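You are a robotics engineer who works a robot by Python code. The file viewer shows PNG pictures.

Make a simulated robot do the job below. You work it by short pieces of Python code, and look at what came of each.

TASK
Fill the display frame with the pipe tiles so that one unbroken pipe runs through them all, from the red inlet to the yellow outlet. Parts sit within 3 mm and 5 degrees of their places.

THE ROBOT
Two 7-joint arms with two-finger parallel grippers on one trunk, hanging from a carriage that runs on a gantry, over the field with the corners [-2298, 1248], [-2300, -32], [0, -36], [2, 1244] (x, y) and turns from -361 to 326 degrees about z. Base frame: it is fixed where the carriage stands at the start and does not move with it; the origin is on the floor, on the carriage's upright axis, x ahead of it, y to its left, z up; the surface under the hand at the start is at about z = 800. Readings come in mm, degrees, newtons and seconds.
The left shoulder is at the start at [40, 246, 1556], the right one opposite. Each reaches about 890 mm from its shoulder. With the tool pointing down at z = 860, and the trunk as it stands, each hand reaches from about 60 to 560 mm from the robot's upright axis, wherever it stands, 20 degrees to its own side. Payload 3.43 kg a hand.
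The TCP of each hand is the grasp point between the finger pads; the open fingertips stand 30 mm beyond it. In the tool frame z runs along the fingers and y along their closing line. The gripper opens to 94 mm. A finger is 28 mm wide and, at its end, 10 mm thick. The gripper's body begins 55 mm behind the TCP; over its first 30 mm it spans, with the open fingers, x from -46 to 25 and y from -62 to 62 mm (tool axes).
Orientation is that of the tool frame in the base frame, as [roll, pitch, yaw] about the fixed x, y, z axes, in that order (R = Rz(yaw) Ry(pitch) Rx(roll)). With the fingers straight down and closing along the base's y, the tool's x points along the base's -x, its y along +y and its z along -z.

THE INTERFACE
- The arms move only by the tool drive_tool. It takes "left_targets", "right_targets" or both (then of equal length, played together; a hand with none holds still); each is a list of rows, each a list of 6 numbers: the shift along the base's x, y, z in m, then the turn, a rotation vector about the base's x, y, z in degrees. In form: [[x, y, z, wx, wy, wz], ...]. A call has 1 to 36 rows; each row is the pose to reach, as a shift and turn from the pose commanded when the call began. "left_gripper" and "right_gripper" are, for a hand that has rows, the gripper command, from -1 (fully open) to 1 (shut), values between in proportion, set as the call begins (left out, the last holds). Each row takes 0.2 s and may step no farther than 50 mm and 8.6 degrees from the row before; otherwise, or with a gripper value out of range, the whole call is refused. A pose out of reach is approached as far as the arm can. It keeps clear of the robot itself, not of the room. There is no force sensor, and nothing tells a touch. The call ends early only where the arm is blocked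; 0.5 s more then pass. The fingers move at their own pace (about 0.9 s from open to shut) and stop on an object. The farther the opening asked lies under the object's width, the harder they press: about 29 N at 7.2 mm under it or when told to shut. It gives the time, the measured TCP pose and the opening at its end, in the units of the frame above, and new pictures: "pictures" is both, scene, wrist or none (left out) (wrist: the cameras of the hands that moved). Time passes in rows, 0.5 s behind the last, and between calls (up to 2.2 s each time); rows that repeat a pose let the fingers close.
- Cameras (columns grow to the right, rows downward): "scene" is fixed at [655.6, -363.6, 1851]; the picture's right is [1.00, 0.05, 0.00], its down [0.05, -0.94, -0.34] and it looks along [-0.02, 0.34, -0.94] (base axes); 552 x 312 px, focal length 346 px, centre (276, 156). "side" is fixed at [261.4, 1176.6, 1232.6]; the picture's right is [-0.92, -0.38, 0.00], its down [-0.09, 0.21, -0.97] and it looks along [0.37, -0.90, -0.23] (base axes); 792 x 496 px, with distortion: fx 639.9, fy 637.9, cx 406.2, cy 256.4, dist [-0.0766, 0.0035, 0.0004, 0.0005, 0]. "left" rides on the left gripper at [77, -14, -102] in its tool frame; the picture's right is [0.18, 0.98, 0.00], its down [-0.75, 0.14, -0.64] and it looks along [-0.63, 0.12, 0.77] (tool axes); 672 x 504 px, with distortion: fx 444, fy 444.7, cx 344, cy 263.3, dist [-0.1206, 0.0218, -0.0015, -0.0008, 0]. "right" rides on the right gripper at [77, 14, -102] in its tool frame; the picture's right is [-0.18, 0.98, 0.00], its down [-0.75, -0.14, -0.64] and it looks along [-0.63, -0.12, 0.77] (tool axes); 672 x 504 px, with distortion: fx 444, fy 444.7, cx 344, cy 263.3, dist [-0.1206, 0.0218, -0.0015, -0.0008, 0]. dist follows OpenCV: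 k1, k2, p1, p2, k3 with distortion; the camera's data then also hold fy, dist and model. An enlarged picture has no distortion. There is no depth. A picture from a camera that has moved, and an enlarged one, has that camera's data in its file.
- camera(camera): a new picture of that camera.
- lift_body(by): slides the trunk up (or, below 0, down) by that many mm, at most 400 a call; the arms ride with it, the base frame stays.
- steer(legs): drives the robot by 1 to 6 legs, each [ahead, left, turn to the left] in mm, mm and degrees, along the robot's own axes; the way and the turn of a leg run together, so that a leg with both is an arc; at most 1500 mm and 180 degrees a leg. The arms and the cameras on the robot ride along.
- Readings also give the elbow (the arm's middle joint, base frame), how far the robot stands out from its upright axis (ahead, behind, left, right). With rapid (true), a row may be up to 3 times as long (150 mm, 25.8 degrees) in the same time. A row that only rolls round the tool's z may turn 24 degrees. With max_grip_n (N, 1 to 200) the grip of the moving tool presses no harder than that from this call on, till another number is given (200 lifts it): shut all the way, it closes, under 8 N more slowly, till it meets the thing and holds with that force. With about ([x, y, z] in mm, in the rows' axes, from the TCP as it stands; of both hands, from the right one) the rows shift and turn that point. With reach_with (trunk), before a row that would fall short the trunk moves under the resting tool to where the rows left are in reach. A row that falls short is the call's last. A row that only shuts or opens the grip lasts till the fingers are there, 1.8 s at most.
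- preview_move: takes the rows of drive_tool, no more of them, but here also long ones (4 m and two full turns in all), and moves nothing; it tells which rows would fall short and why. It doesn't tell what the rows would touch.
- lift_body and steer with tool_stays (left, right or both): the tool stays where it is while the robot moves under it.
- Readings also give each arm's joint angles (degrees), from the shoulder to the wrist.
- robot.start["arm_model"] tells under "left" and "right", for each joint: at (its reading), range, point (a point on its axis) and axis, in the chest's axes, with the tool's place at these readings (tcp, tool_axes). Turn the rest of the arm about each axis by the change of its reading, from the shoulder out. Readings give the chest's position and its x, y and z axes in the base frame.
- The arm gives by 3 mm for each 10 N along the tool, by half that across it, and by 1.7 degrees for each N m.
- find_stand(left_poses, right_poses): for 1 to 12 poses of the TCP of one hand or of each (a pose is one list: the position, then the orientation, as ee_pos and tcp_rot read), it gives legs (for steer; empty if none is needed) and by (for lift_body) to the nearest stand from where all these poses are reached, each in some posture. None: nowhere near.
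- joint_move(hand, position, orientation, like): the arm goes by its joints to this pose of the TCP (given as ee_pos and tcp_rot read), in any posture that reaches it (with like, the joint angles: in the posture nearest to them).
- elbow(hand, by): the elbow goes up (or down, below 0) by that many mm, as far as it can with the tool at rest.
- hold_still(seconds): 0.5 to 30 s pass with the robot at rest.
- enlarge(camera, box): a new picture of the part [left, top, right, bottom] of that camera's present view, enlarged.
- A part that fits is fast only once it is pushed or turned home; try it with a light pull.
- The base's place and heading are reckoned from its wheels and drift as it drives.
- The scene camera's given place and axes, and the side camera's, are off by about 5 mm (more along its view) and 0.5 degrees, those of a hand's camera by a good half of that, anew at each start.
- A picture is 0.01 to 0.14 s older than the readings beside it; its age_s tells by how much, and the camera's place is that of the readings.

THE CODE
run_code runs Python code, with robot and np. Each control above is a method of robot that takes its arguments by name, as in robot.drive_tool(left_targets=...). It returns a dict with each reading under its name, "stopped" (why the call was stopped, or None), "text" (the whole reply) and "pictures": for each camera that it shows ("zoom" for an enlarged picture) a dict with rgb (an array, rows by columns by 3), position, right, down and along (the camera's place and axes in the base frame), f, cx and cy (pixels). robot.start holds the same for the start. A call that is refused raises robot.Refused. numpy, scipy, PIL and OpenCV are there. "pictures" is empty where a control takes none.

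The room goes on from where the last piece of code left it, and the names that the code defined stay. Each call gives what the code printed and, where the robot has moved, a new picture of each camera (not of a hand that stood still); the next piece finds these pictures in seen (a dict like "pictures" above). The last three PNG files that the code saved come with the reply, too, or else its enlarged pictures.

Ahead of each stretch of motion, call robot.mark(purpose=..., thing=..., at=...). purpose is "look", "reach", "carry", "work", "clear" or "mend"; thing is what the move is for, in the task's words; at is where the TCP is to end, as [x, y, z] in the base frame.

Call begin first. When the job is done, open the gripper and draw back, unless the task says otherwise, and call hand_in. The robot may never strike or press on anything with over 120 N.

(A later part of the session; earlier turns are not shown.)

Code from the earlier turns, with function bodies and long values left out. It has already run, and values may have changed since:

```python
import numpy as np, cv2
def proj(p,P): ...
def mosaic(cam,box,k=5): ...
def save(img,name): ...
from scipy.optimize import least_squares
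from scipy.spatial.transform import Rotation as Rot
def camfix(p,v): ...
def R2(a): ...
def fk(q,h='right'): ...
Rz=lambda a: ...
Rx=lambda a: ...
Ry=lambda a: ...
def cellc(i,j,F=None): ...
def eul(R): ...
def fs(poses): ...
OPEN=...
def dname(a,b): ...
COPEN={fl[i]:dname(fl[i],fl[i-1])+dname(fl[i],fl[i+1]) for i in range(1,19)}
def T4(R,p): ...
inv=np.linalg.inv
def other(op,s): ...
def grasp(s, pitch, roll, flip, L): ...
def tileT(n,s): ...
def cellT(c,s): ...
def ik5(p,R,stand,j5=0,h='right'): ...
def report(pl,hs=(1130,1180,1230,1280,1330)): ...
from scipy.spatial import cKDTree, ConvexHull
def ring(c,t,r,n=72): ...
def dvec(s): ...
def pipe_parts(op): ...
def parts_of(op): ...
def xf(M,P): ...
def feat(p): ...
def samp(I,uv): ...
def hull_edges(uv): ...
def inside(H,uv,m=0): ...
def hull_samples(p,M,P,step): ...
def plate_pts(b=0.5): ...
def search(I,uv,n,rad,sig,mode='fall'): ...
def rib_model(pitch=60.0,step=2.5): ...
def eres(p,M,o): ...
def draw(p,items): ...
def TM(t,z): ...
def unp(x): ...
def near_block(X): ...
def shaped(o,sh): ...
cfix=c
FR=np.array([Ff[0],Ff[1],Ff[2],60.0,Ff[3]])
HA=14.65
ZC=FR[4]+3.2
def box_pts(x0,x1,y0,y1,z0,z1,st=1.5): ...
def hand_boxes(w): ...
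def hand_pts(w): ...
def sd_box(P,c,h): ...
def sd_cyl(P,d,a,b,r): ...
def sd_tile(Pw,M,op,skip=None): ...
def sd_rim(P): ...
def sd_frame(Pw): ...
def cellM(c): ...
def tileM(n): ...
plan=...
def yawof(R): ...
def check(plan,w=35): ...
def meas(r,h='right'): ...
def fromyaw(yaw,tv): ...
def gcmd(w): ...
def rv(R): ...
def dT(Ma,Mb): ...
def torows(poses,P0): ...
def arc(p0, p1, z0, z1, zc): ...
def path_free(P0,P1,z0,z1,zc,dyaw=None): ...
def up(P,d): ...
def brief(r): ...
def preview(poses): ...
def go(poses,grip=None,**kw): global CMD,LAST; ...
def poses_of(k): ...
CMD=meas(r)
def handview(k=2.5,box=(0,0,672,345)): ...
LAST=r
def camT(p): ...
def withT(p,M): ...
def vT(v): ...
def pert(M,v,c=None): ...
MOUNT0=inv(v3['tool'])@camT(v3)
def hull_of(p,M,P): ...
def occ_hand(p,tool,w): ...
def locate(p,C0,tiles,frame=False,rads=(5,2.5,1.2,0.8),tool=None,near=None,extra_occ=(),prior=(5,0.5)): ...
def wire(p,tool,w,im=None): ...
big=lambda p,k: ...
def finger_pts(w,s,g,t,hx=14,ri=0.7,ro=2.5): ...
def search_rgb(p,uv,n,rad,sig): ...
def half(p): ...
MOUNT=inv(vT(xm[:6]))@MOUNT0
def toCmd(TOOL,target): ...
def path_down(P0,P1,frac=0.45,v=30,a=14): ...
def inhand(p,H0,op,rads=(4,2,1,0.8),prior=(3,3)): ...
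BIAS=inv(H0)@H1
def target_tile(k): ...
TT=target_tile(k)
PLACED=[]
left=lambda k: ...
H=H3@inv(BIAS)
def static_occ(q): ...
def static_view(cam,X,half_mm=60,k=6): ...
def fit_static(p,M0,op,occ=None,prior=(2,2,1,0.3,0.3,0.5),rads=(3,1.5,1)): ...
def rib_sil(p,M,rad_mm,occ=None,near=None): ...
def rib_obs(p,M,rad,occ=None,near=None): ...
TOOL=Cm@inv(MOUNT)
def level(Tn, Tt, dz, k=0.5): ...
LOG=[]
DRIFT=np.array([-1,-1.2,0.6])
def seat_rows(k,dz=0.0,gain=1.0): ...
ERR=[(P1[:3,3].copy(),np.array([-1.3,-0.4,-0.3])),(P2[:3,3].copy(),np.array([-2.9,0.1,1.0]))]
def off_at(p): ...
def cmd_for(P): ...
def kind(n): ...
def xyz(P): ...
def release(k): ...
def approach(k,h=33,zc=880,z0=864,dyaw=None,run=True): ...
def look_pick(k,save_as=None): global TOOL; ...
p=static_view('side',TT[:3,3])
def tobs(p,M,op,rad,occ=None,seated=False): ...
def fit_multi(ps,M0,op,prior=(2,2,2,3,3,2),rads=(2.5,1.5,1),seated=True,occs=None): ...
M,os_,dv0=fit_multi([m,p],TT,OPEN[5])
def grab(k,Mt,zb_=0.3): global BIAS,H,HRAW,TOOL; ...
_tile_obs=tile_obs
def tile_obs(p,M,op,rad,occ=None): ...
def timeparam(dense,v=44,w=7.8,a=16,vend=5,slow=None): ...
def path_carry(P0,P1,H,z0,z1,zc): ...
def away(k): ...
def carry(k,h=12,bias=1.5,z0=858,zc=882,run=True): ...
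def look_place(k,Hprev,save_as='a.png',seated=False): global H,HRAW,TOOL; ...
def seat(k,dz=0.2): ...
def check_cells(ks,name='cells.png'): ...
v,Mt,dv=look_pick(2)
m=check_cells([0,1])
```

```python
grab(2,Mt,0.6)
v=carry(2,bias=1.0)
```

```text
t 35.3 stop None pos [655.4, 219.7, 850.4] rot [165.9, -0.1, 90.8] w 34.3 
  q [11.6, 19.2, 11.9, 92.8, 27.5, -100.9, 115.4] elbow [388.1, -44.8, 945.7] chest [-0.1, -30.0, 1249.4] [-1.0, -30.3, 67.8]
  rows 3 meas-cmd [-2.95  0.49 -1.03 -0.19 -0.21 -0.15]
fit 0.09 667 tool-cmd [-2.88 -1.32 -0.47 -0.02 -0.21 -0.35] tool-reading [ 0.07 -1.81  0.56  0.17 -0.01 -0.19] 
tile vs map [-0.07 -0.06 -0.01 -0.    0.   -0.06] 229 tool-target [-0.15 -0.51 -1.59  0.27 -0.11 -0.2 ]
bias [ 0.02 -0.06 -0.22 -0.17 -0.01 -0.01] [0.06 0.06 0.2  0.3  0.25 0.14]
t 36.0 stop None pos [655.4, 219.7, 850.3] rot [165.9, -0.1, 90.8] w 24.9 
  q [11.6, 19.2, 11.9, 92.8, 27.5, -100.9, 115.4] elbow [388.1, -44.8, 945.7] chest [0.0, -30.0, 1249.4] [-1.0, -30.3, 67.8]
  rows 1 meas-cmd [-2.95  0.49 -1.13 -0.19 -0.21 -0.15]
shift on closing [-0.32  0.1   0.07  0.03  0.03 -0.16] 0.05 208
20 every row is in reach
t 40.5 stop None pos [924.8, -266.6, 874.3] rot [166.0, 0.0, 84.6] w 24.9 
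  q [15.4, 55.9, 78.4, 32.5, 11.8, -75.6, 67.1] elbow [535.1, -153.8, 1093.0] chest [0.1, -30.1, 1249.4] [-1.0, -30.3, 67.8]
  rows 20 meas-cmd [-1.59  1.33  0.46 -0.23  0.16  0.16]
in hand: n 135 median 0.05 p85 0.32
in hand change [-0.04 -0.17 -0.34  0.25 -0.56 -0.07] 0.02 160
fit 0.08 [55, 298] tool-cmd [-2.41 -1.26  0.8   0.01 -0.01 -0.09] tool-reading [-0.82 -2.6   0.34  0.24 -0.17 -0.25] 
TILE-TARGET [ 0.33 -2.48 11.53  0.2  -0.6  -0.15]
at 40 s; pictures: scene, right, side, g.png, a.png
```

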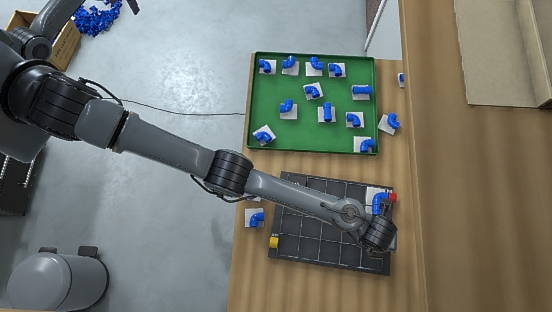

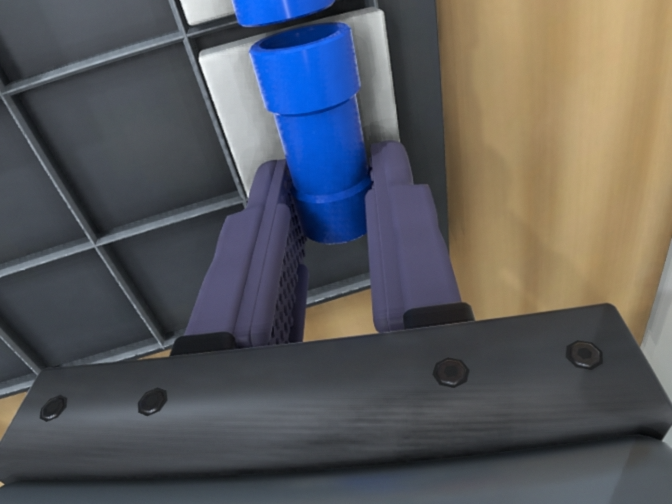

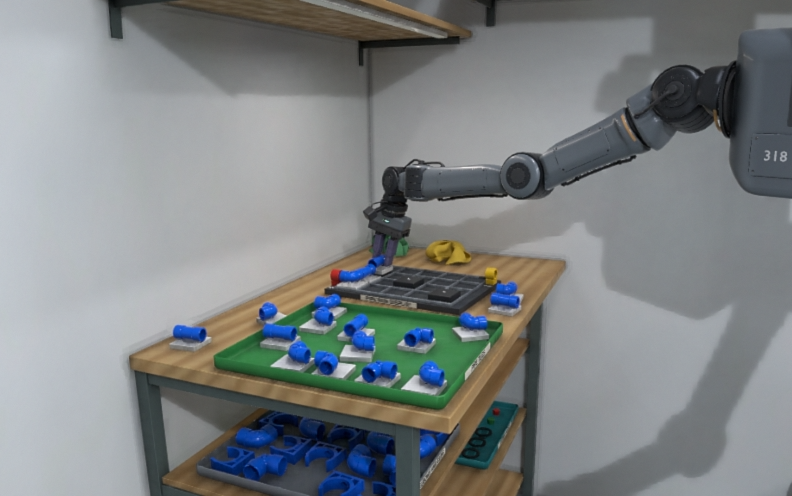

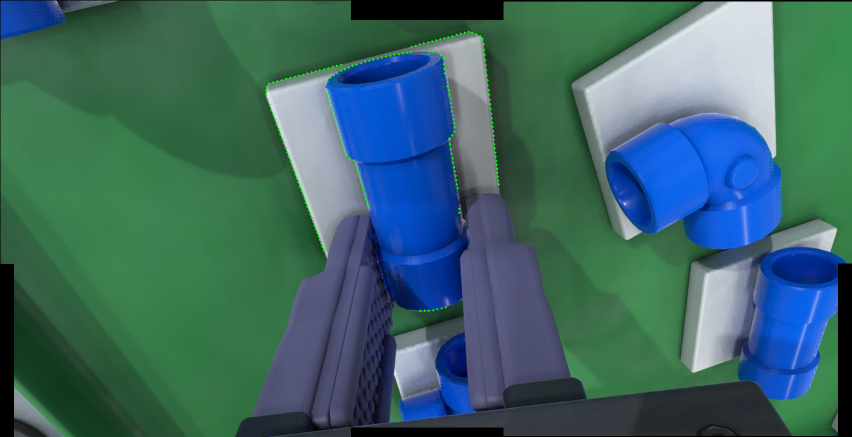

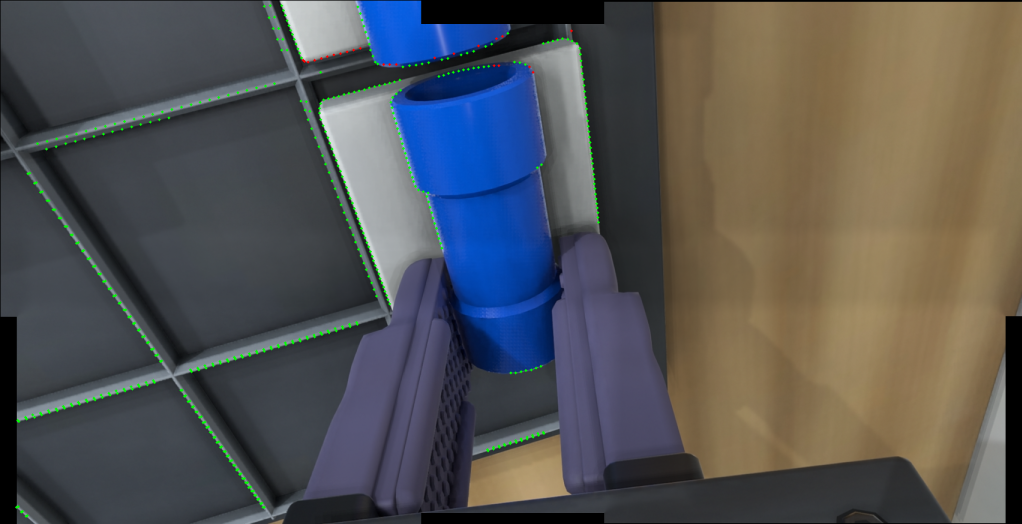

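```python
seat(2,0.3)
release(2);approach(3,dyaw=184)
v,Mt,dv=look_pick(3,'a.png')
m=check_cells([2])
```

```text
t 41.3 stop None pos [924.5, -264.5, 861.8] rot [166.0, 0.0, 84.6] w 24.9 
  q [15.7, 55.9, 78.4, 30.7, 11.6, -73.8, 67.3] elbow [536.7, -150.6, 1094.0] chest [-0.1, -30.2, 1249.4] [-1.0, -30.3, 67.8]
  rows 3 meas-cmd [-1.81  0.9  -0.89 -0.13 -0.14  0.01]
in hand: n 130 median 0.03 p85 0.16
fit 0.05 [39, 292] tool-cmd [-2.97 -0.57 -0.1  -0.3  -0.01 -0.14] tool-reading [-1.16 -1.47  0.79 -0.17  0.13 -0.15] 
TILE-TARGET [-0.54  0.49 -0.71 -0.21 -0.29 -0.05]
t 42.0 stop None pos [924.5, -264.3, 861.7] rot [166.0, -0.1, 84.7] w 34.2 
  q [15.7, 55.8, 78.4, 30.8, 11.6, -73.8, 67.3] elbow [535.6, -154.1, 1092.8] chest [-0.1, -30.0, 1249.4] [-1.0, -30.3, 67.8]
  rows 1 meas-cmd [-1.81  1.1  -0.99 -0.03 -0.15  0.11]
28 every row is in reach
t 49.4 stop None pos [591.4, 284.0, 882.5] rot [179.8, 13.9, -90.4] w 34.2 
  q [-61.4, 127.4, 23.0, 95.6, -31.7, 9.0, 108.6] elbow [564.8, 2.0, 1329.8] chest [0.0, -30.1, 1250.1] [-1.0, -30.3, 67.8]
  rows 28 meas-cmd [-0.64  1.86 -0.62 -0.1   0.19 -0.11]
fit 0.1 415 tool-cmd [-0.89  0.4   0.15  0.29  0.18 -0.14] tool-reading [-0.25 -1.46  0.78  0.39 -0.02 -0.03] 
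tile vs map [-0.03  0.01 -0.    0.    0.   -0.  ] 171 tool-target [ 0.91  1.12 33.45  0.29  0.18 -0.14]
cell (4, 2) dx dy dz [ 0.16  0.25 -0.19] rot [0.08 0.58 0.32] [193, 77] 0.11
at 49 s; pictures: scene, right, side, s.png, a.png, cells.png
```

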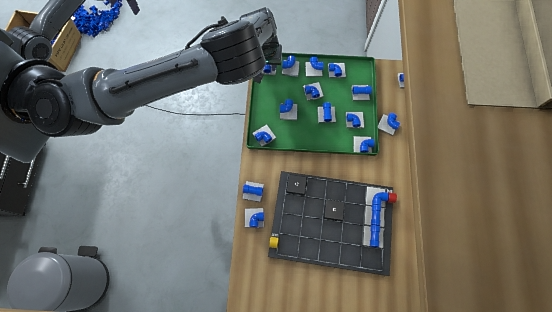

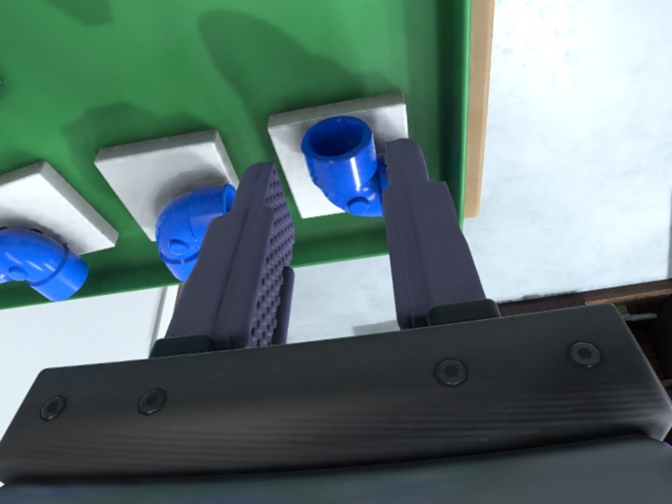

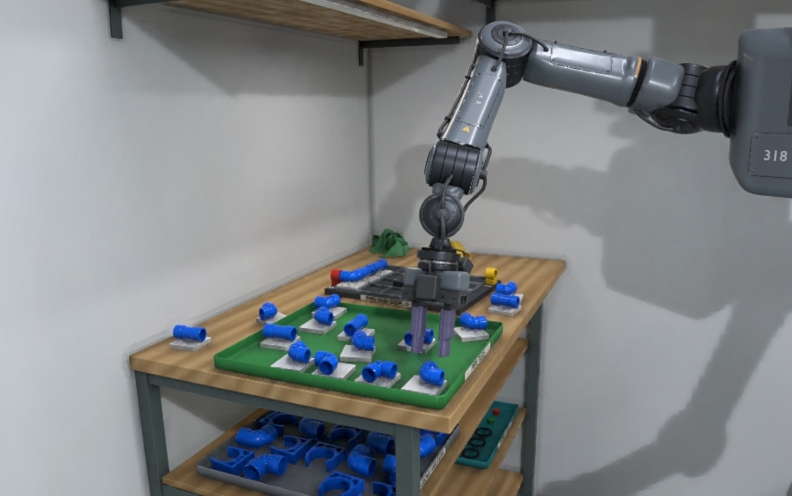

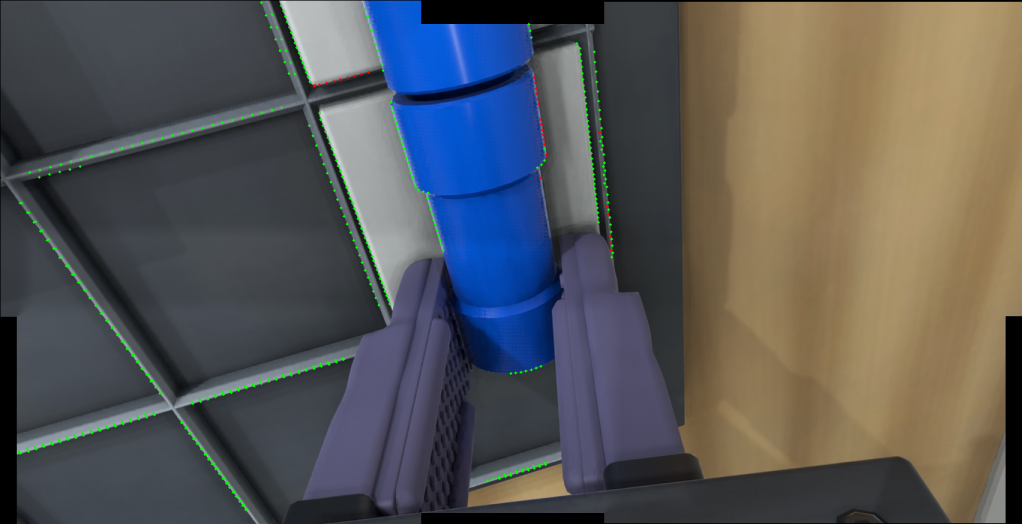

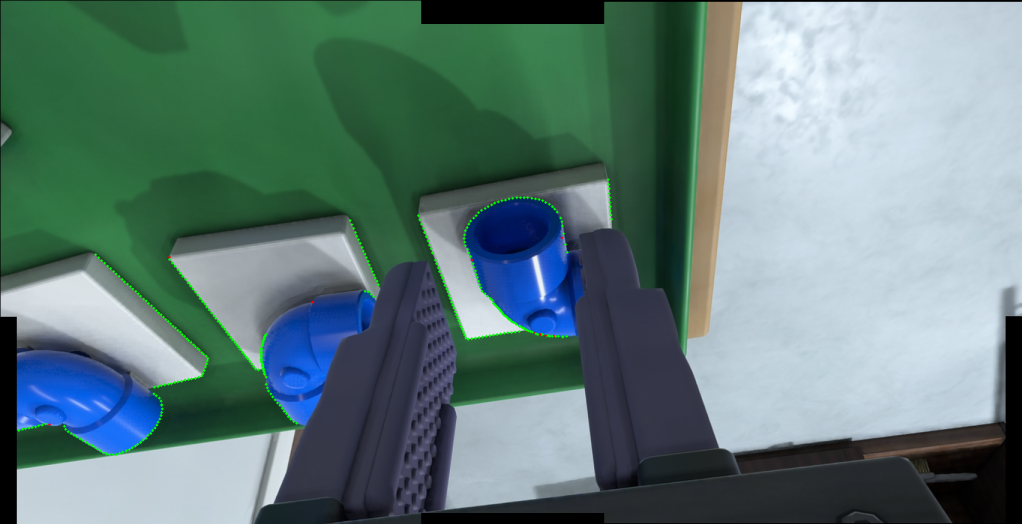

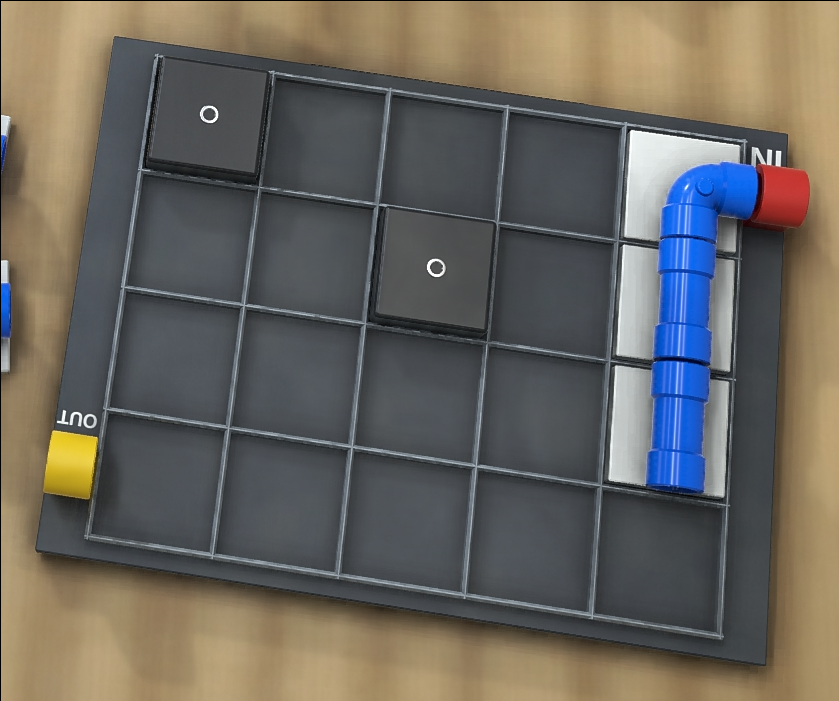

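```python
def zbias(): return 0.3+0.6*(dT(CMD,TOOL)[2]+0.3)
grab(3,Mt,zbias())
ps=carry(3,bias=1.0,zc=888,run=False)
print(robot.preview_move(right_targets=torows(ps,CMD)))
```

```text
t 50.5 stop None pos [590.4, 281.0, 849.5] rot [-179.5, 13.9, -90.3] w 34.2 
  q [-67.0, 129.2, 22.7, 93.3, -27.1, 7.1, 109.2] elbow [562.5, 19.5, 1312.4] chest [-0.4, -30.6, 1252.3] [-1.0, -30.3, 67.8]
  rows 3 meas-cmd [-0.7  -0.04 -0.75  0.19 -0.31 -0.31]
fit 0.11 254 tool-cmd [-0.85 -0.59 -0.22  0.71 -0.18 -0.28] tool-reading [-0.14 -0.55  0.53  0.52  0.13  0.04] 
tile vs map [ 0.09  0.06  0.    0.   -0.   -0.67] 81 tool-target [ 0.02 -0.98  0.2   0.42 -0.36 -0.14]
bias [ 0.48  0.95 -0.71  0.86  0.18 -0.83] [0.54 1.12 0.78 0.82 1.56 0.98]
t 51.2 stop None pos [588.5, 282.8, 849.4] rot [-179.5, 13.9, -90.3] w 25.8 
  q [-67.2, 129.3, 22.8, 93.2, -27.1, 7.1, 109.3] elbow [563.1, 20.1, 1313.3] chest [-0.4, -30.4, 1252.2] [-1.0, -30.3, 67.8]
  rows 1 meas-cmd [-2.6   1.76 -0.85  0.19 -0.31 -0.31]
shift on closing [-0.29 -1.91  1.13  0.08  0.66 -0.28] 0.06 55
22 every row is in reach
{'stopped': None, 'text': 'every row is in reach', 'every row is in reach': '', 'pictures': {}}
at 51 s; pictures: scene, right, side, g.png
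```

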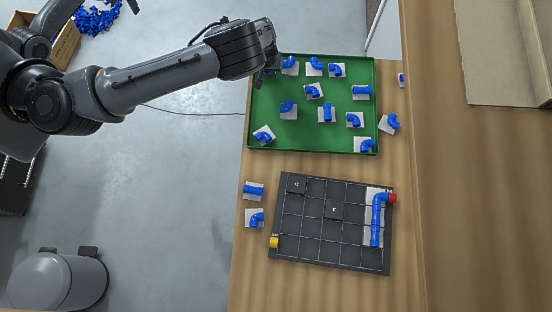

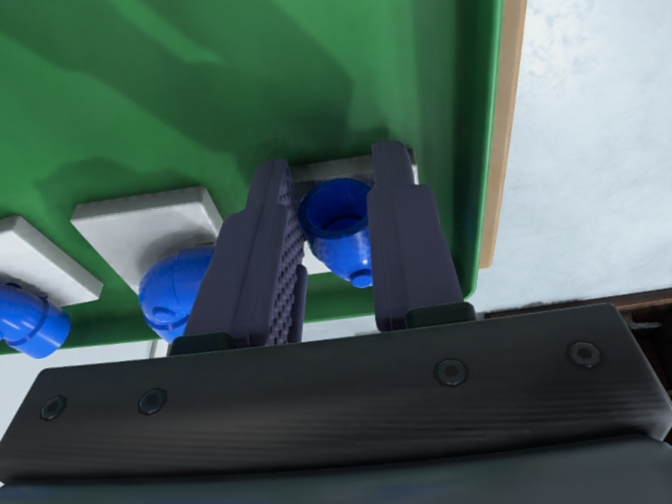

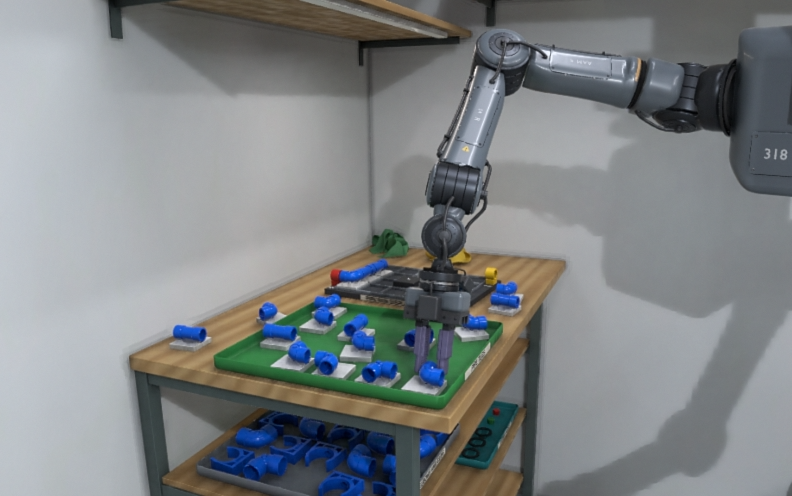

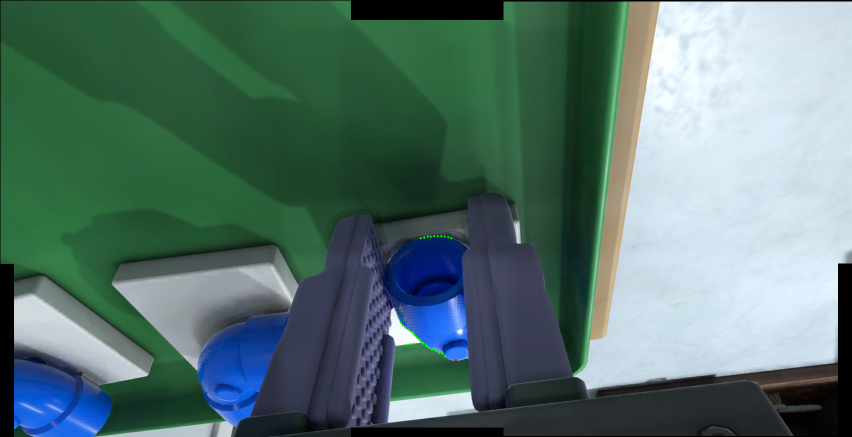

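```python
def centred(H0,s):
    Hc=H0.copy();d=dvec(s);upv=H0[:3,2];c=xf(H0,d*21+[0,0,HA])
    a=H0[:3,:3]@d;lat=np.cross(upv,a);ang=-a[1]/lat[1]
    Hc=pert(H0,np.r_[0,0,0,upv*np.degrees(ang)],c);lat=np.cross(upv,Hc[:3,:3]@d);Hc[:3,3]-=lat*c[1]/lat[1]
    return Hc
H0=inv(LOG[-1]['tool'])@Mt;Hc=centred(H0,plan[3][1]);print('centring moves',dT(np.eye(4),inv(H0)@Hc),'vision H vs centred',dT(np.eye(4),inv(Hc)@H))
v=handview();C0=camT(v)@inv(MOUNT0)@MOUNT;C0[:3,3]+=DRIFT
Cm,it,e=locate(v,C0,left(4),rads=(3.5,2,1.2,0.8));T_=Cm@inv(MOUNT);print('hand moved',dT(LOG[-1]['tool'],T_),e)
p=static_view('side',Mt[:3,3]);M,os_,dv=fit_multi([p,withT(v,Cm)],T_@Hc,OPEN[1],prior=(2,2,.02,.02,.02,2),seated=False,occs=[None,occ_hand(withT(v,Cm),T_,25.8)]);print('side+hand vs centred',dv,[len(o['X']) for o in os_])
save(draw(p,[(M,os_[0])]),'b.png')
def outline(p,M,op,im=None):
    im=p['rgb'].copy() if im is None else im
    for P in [plate_pts()]+parts_of(op)[:2]:
        uv=proj(p,xf(M,P));cv2.polylines(im,[np.int32(uv[ConvexHull(uv).vertices]*16)],True,(255,255,0),1,cv2.LINE_AA,4)
    return im
save(cv2.resize(outline(withT(v,MOUNT),Hc,OPEN[1])[330:780,560:1160],None,fx=2,fy=2),'a.png')
```

```text
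centring moves [ 0.27 -0.    0.   -0.    0.   -0.14] vision H vs centred [-0.48 -1.87  1.11  0.09  0.66 -0.79]
hand moved [-0.36  0.88  0.06 -0.05  0.07 -0.05] 0.11486344124485945
side+hand vs centred [ 0.16 -0.66 -0.25  0.    0.01  0.15] [142, 54]
at 51 s; pictures: b.png, a.png
```

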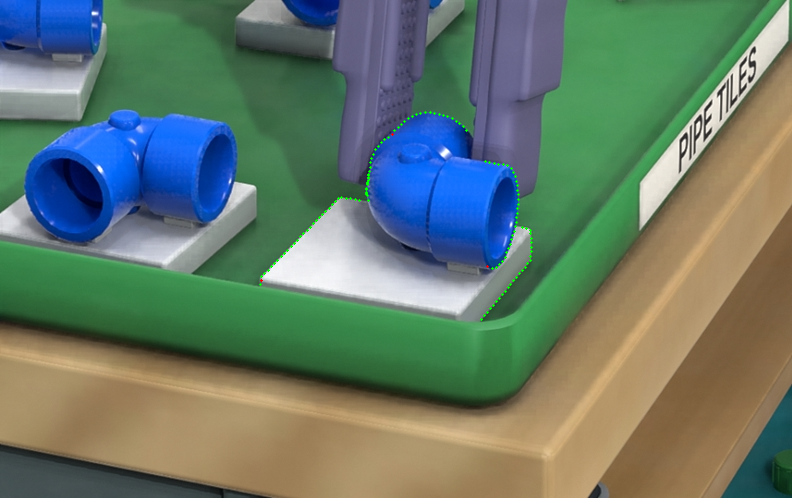

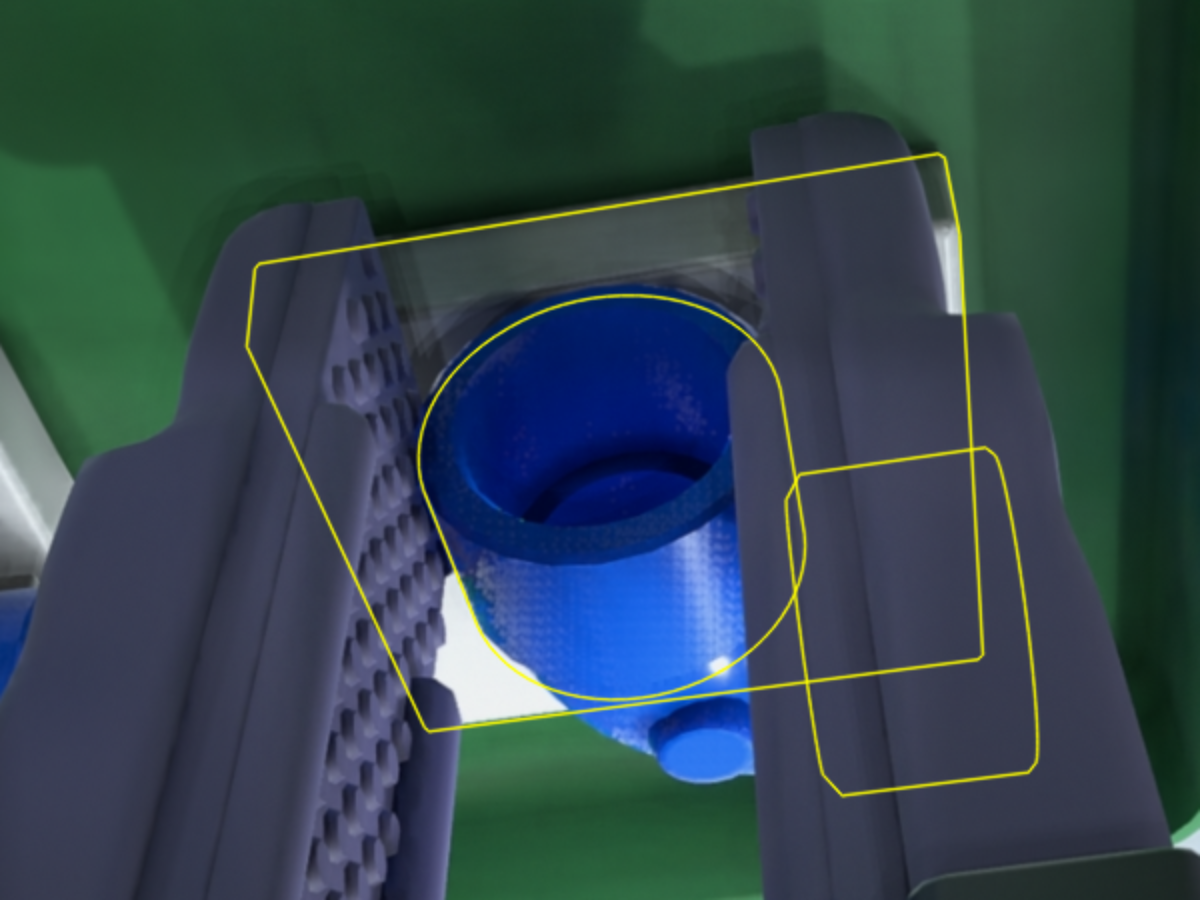

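```python
M[2,3]=Mt[2,3];H=inv(T_)@M;HRAW=H.copy();BIAS=np.eye(4)
def grab(k,Mt,zb_=None):
    global TOOL,BIAS,H,HRAW
    n,s=plan[k][:2];P1=Mt@inv(tileM(n))@poses_of(k)[0]
    go(path_down(CMD,toCmd(TOOL,up(P1,zbias() if zb_ is None else zb_)),v=22,a=12))
    v,Mt2,dv=look_pick(k);ERR.append((CMD[:3,3].copy(),dT(CMD,TOOL)[:3]))
    d=dT(P1,TOOL);assert np.abs(d[:3]).max()<2.6 and np.abs(dv[[0,1,5]]).max()<1.5,d
    go([CMD],1.0);assert 22<LAST['right_width']<28
    hold_pose(k,Mt,v['map'])
def hold_pose(k,Mt,Cprev):
    global TOOL,BIAS,H,HRAW
    n,s=plan[k][:2];v=handview();feat(v)
    hh=hull_of(withT(v,Cprev),Mt,np.vstack([plate_pts()]+[a[::7] for a in parts_of(OPEN[n])]))
    Cm,it,e=locate(v,Cprev,PLACED+left(k+1),frame=True,rads=(2.2,1.2,0.8),extra_occ=[hh],prior=(0.3,0.05));T_=Cm@inv(MOUNT)
    print('hand moved',dT(TOOL,T_),sum(len(o['X']) for _,o in it));TOOL=T_
    M0=T_@centred(inv(T_)@Mt,s);q=withT(v,Cm)
    M,os_,dv=fit_multi([q],M0,OPEN[n],prior=(0.4,0.4,.01,.01,.01,0.25),rads=(2,1.2,0.8),seated=False,occs=[occ_hand(q,T_,v['w'])])
    print('tile moved',dT(Mt,M),'vs centred',dv,len(os_[0]['X']),'res %.2f'%np.median(np.abs(eres(q,M,os_[0]))))
    H=inv(T_)@M;HRAW=H.copy();BIAS=np.eye(4)
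    save(cv2.resize(outline(q,M,OPEN[n]),None,fx=0.6,fy=0.6,interpolation=cv2.INTER_AREA),'g.png')
def look_place(k,Hprev,save_as='a.png',seated=False):
    global TOOL,H,HRAW
    n=plan[k][0];v=handview();feat(v);q=withT(v,MOUNT);occ=occ_hand(q,np.eye(4),v['w'])
    o=_tile_obs(q,Hprev,OPEN[n],1.5,occ);kk=(o['ty']==0)|(o['X'][:,2]>-2.5);o={a:(o[a][kk] if a!='ppm' else o[a]) for a in o}
    rr=np.abs(eres(q,Hprev,o));print('in hand: n',len(rr),'median %.2f p85 %.2f'%(np.median(rr),np.percentile(rr,85)))
    if np.median(rr)>0.3 or np.percentile(rr,85)>0.6 or len(rr)<20:
        HRAW,o,dv,e,sd=inhand(v,Hprev,OPEN[n],prior=(0.7,1.5));print('IN HAND CHANGE',dv,round(e,2),len(o['X']),sd)
    hh=hull_of(q,HRAW,np.vstack([plate_pts()]+[a[::7] for a in parts_of(OPEN[n])]))
    C0=camT(v)@inv(MOUNT0)@MOUNT;C0[:3,3]+=DRIFT
    Cm,it,e=locate(v,C0,PLACED+left(k+1),frame=True,extra_occ=[hh],rads=(3.5,2,1.2,0.8),prior=(1.0,0.1));v['map']=Cm;TOOL=Cm@inv(MOUNT);H=HRAW@inv(BIAS)
    d=dT(target_tile(k),TOOL@H);v['d']=d
    print('fit',round(e,2),[len(q['X']) for M,q in it],'tool-cmd',dT(CMD,TOOL),'tool-reading',dT(v['tool'],TOOL),'\nTILE-TARGET',d)
    LOG.append(dict(k=k,cmd=CMD.copy(),tool=TOOL.copy(),read=v['tool'],cam=camT(v),q=LAST['right_joint angles']))
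    if not seated: ERR.append((CMD[:3,3].copy(),dT(CMD,TOOL)[:3]))
    if save_as: save(cv2.resize(outline(withT(v,Cm),TOOL@HRAW,OPEN[n],draw(withT(v,Cm),it)),None,fx=0.6,fy=0.6,interpolation=cv2.INTER_AREA),save_as)
    return v
def cross(k,cams=('side','scene')):
    Tn=TOOL@H;op=OPEN[plan[k][0]];ims=[]
    for cam in cams:
        p=static_view(cam,Tn[:3,3]);
        try:
            M,os_,dv=fit_multi([p],Tn,op,prior=(2,.3,.5,.1,.1,.1) if cam=='side' else (2,2,.02,.02,.02,.5),rads=(2,1.2,1),seated=False,occs=[occ_hand(p,TOOL,26) if cam=='scene' else None]);print(cam,'says',dv,len(os_[0]['X']))
        except Exception as ex: print(cam,'none')
        im=outline(p,Tn,op);ims.append(cv2.resize(im,(int(im.shape[1]*480/im.shape[0]),480)))
    save(np.hstack(ims),'x.png')
v=carry(3,bias=1.0,zc=888);cross(3)
```

```text
22 every row is in reach
t 56.1 stop None pos [889.8, -301.3, 871.8] rot [-179.4, 14.5, 174.5] w 25.8 
  q [19.4, 97.2, -91.9, 47.4, -16.4, 34.3, 149.8] elbow [556.9, -220.1, 1258.2] chest [-0.1, -31.0, 1249.4] [-1.0, -30.3, 67.8]
  rows 22 meas-cmd [-1.68  0.3  -1.34 -0.22 -0.07  0.09]
in hand: n 34 median 0.40 p85 1.21
IN HAND CHANGE [ 0.56 -2.29  2.98  1.8  -2.26 -1.94] 0.04 62 [0.48 0.57 0.65 0.69 1.48 1.35]
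fit 0.08 [34, 87, 172] tool-cmd [-3.11 -0.43 -0.47 -0.09  0.05 -0.22] tool-reading [-1.43 -0.73  0.88  0.13  0.11 -0.31] 
TILE-TARGET [-3.14 -0.81 13.69 -2.52 -1.52 -2.17]
side says [ 1.41  0.03 -2.45  1.45  2.49  0.01] 68
scene says [ 1.24  0.51 -0.   -0.    0.    1.39] 53
at 56 s; pictures: scene, right, side, a.png, x.png
```

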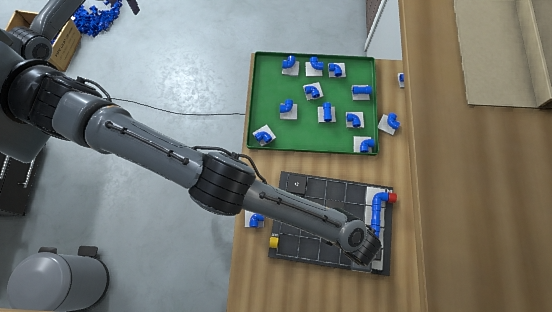

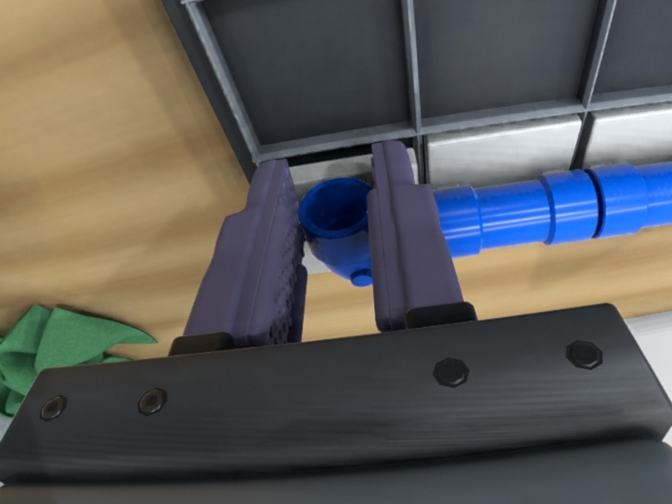

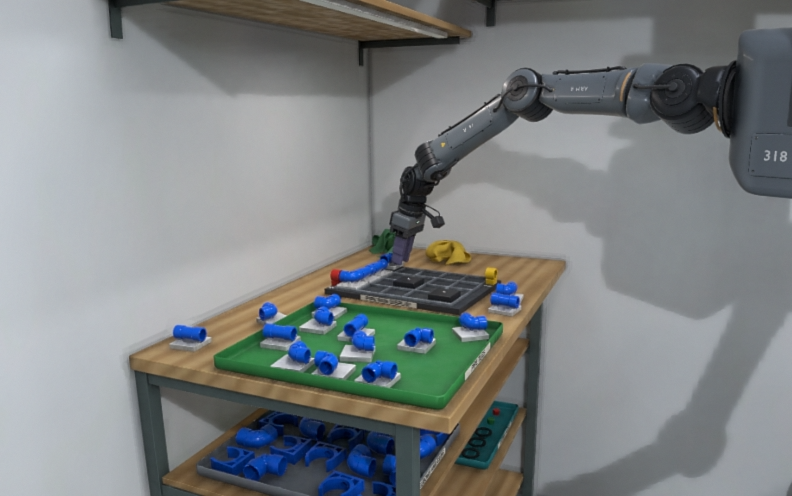

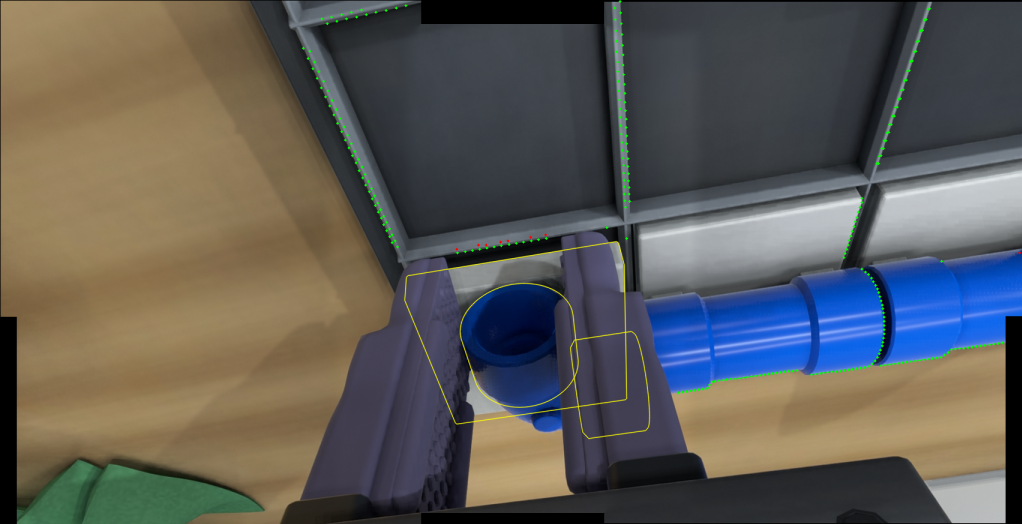

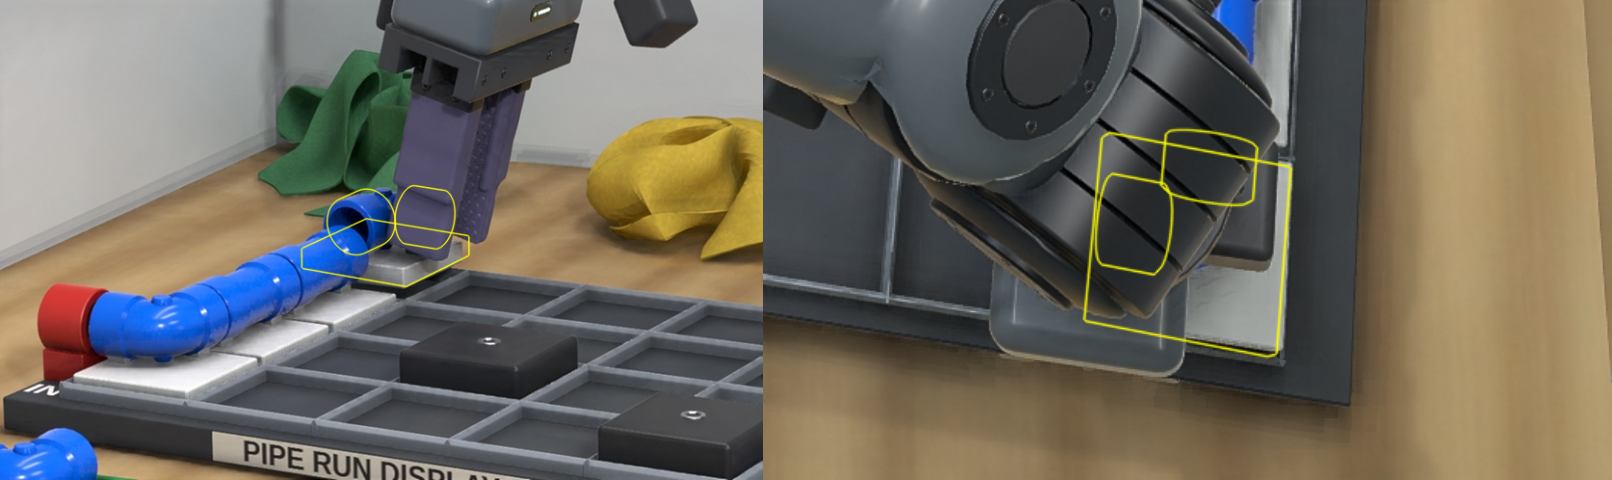

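```python
H=inv(T_)@M;HRAW=H.copy()
def look_place(k,Hprev,save_as='a.png',seated=False):
    global TOOL,H
    n=plan[k][0];v=handview();feat(v);q=withT(v,MOUNT);occ=occ_hand(q,np.eye(4),v['w'])
    o=_tile_obs(q,H,OPEN[n],1.5,occ);kk=(o['ty']==0)|(o['X'][:,2]>-2.5);o={a:(o[a][kk] if a!='ppm' else o[a]) for a in o}
    rr=np.abs(eres(q,H,o));print('in hand: n',len(rr),'median %.2f p85 %.2f'%((np.median(rr),np.percentile(rr,85)) if len(rr) else (9,9)))
    hh=hull_of(q,H,np.vstack([plate_pts()]+[a[::7] for a in parts_of(OPEN[n])]))
    C0=camT(v)@inv(MOUNT0)@MOUNT;C0[:3,3]+=DRIFT
    Cm,it,e=locate(v,C0,PLACED+left(k+1),frame=True,extra_occ=[hh],rads=(3.5,2,1.2,0.8),prior=(1.0,0.1));v['map']=Cm;TOOL=Cm@inv(MOUNT)
    d=dT(target_tile(k),TOOL@H);v['d']=d;v['res']=np.median(rr) if len(rr) else 9
    print('fit',round(e,2),[len(q['X']) for M,q in it],'tool-cmd',dT(CMD,TOOL),'tool-reading',dT(v['tool'],TOOL),'\nTILE-TARGET',d)
    LOG.append(dict(k=k,cmd=CMD.copy(),tool=TOOL.copy(),read=v['tool'],cam=camT(v),q=LAST['right_joint angles']))
    if not seated: ERR.append((CMD[:3,3].copy(),dT(CMD,TOOL)[:3]))
    if save_as: save(cv2.resize(outline(withT(v,Cm),TOOL@H,OPEN[n],draw(withT(v,Cm),it)),None,fx=0.7,fy=0.7,interpolation=cv2.INTER_AREA),save_as)
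    return v
v=look_place(3,H);cross(3)
save(cv2.resize(outline(withT(v,MOUNT),H,OPEN[1])[330:780,560:1160],None,fx=2,fy=2),'b.png')
```

```text
in hand: n 34 median 0.40 p85 1.20
fit 0.08 [34, 87, 170] tool-cmd [-3.11 -0.43 -0.47 -0.08  0.05 -0.22] tool-reading [-1.43 -0.74  0.87  0.14  0.11 -0.31] 
TILE-TARGET [-0.8  -0.49 10.7  -0.08  0.05 -0.22]
side says [-0.02 -0.05  0.25 -0.    0.03  0.03] 71
scene says [ 0.02  0.17 -0.   -0.    0.    0.05] 53
at 56 s; pictures: a.png, x.png, b.png
```

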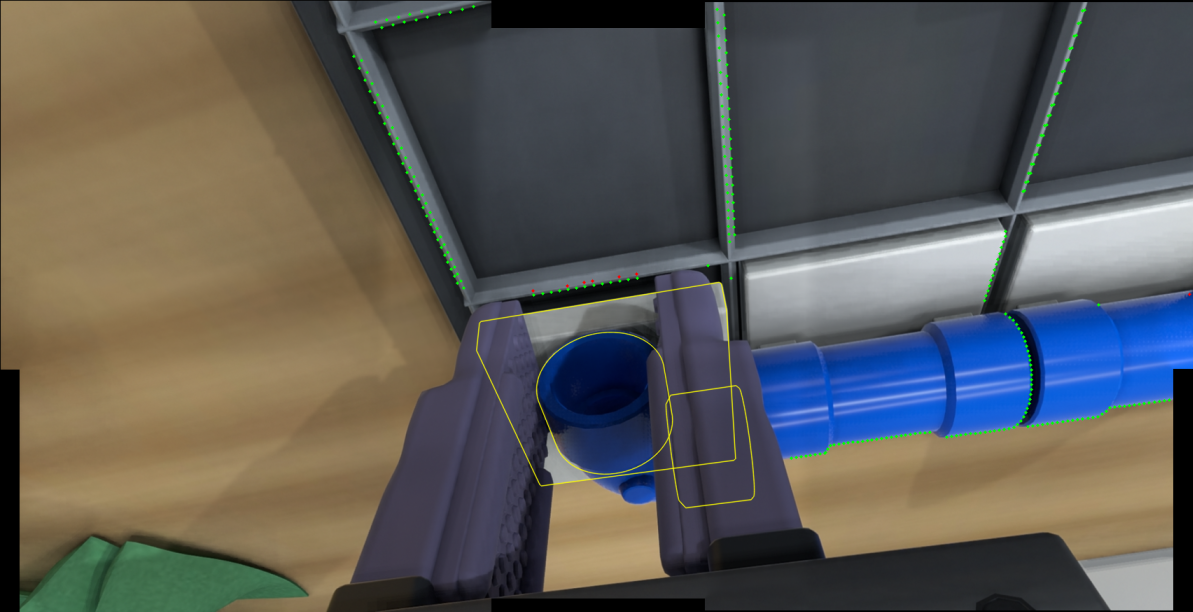

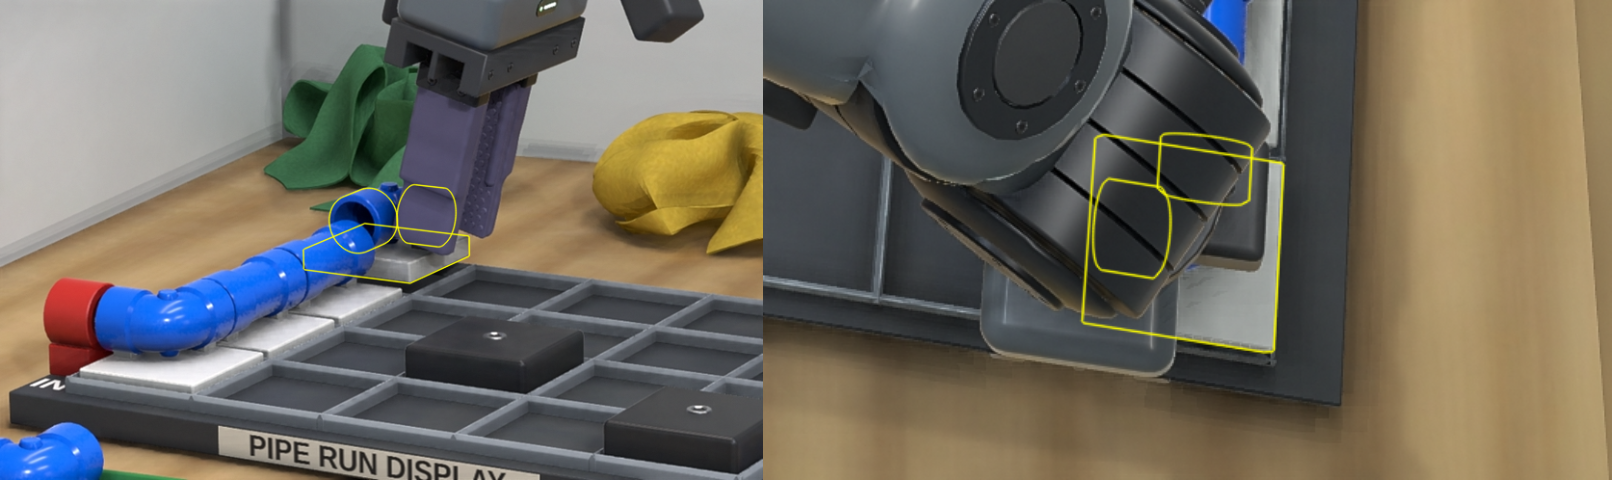

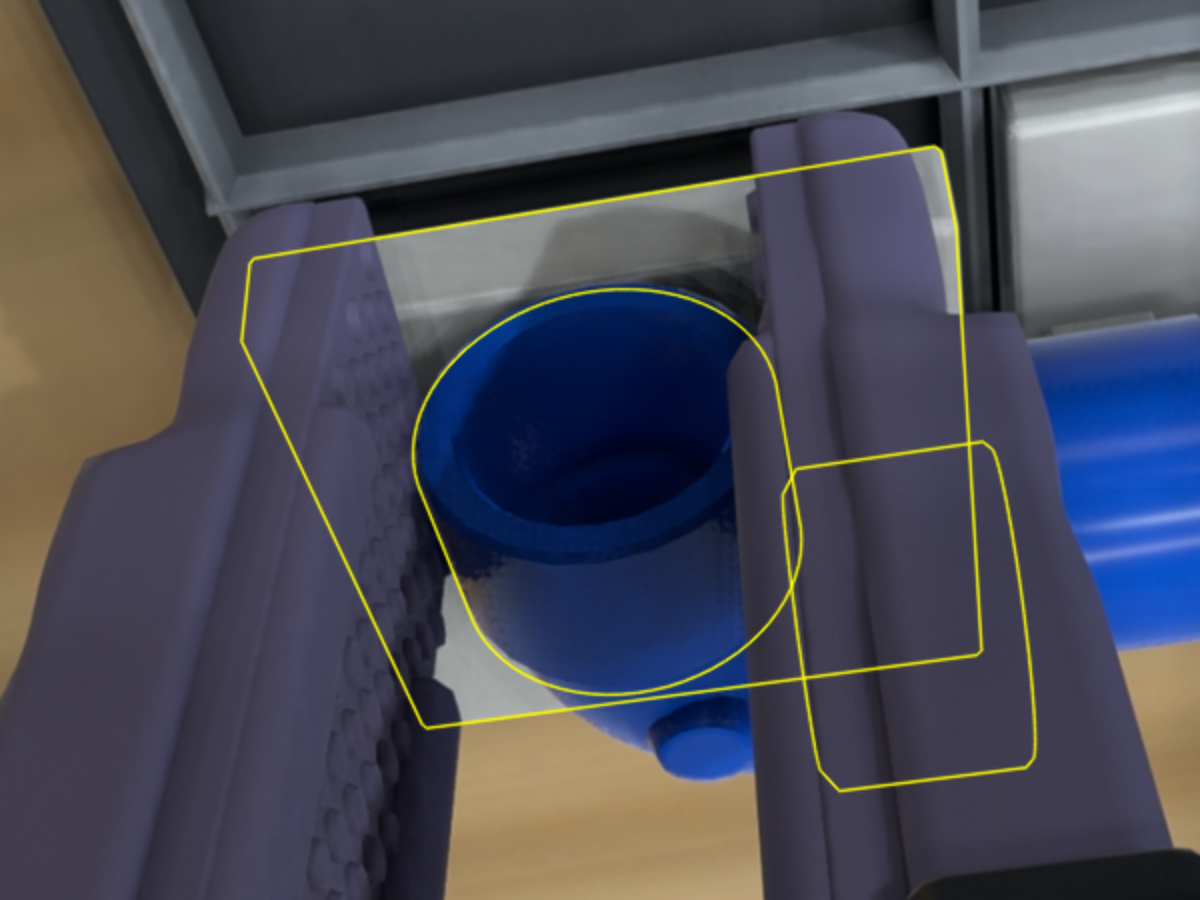

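```python
seat(3,0.3)
release(3)
ps=approach(4,run=False)
print([yawof(P[:3,:3])[0].round() for P in ps])
```

```text
t 57.0 stop None pos [890.6, -299.2, 862.5] rot [-179.4, 14.5, 174.6] w 25.8 
  q [19.4, 95.5, -92.7, 45.5, -15.5, 34.6, 150.4] elbow [558.4, -219.2, 1252.0] chest [-0.2, -31.0, 1249.4] [-1.0, -30.3, 67.8]
  rows 3 meas-cmd [-1.65  2.08 -0.23 -0.27 -0.04 -0.04]
in hand: n 29 median 0.35 p85 1.21
fit 0.09 [31, 87, 167] tool-cmd [-2.87 -0.24  0.19 -0.02  0.1  -0.33] tool-reading [-1.22 -2.32  0.42  0.25  0.14 -0.29] 
TILE-TARGET [ 0.2   0.16  0.92  0.02  0.08 -0.11]
t 57.8 stop None pos [890.6, -299.2, 862.4] rot [-179.4, 14.5, 174.6] w 34.1 
  q [19.4, 95.5, -92.7, 45.5, -15.5, 34.6, 150.4] elbow [558.4, -219.2, 1252.0] chest [-0.1, -31.0, 1249.4] [-1.0, -30.3, 67.8]
  rows 1 meas-cmd [-1.65  2.08 -0.33 -0.27 -0.04 -0.04]
16 every row is in reach
[np.float64(-5.0), np.float64(-5.0), np.float64(-5.0), np.float64(-4.0), np.float64(-3.0), np.float64(-2.0), np.float64(-2.0), np.float64(-1.0), np.float64(-0.0), np.float64(1.0), np.float64(1.0), np.float64(2.0), np.float64(3.0), np.float64(3.0), np.float64(4.0), np.float64(4.0)]
at 58 s; pictures: scene, right, side, s.png
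```

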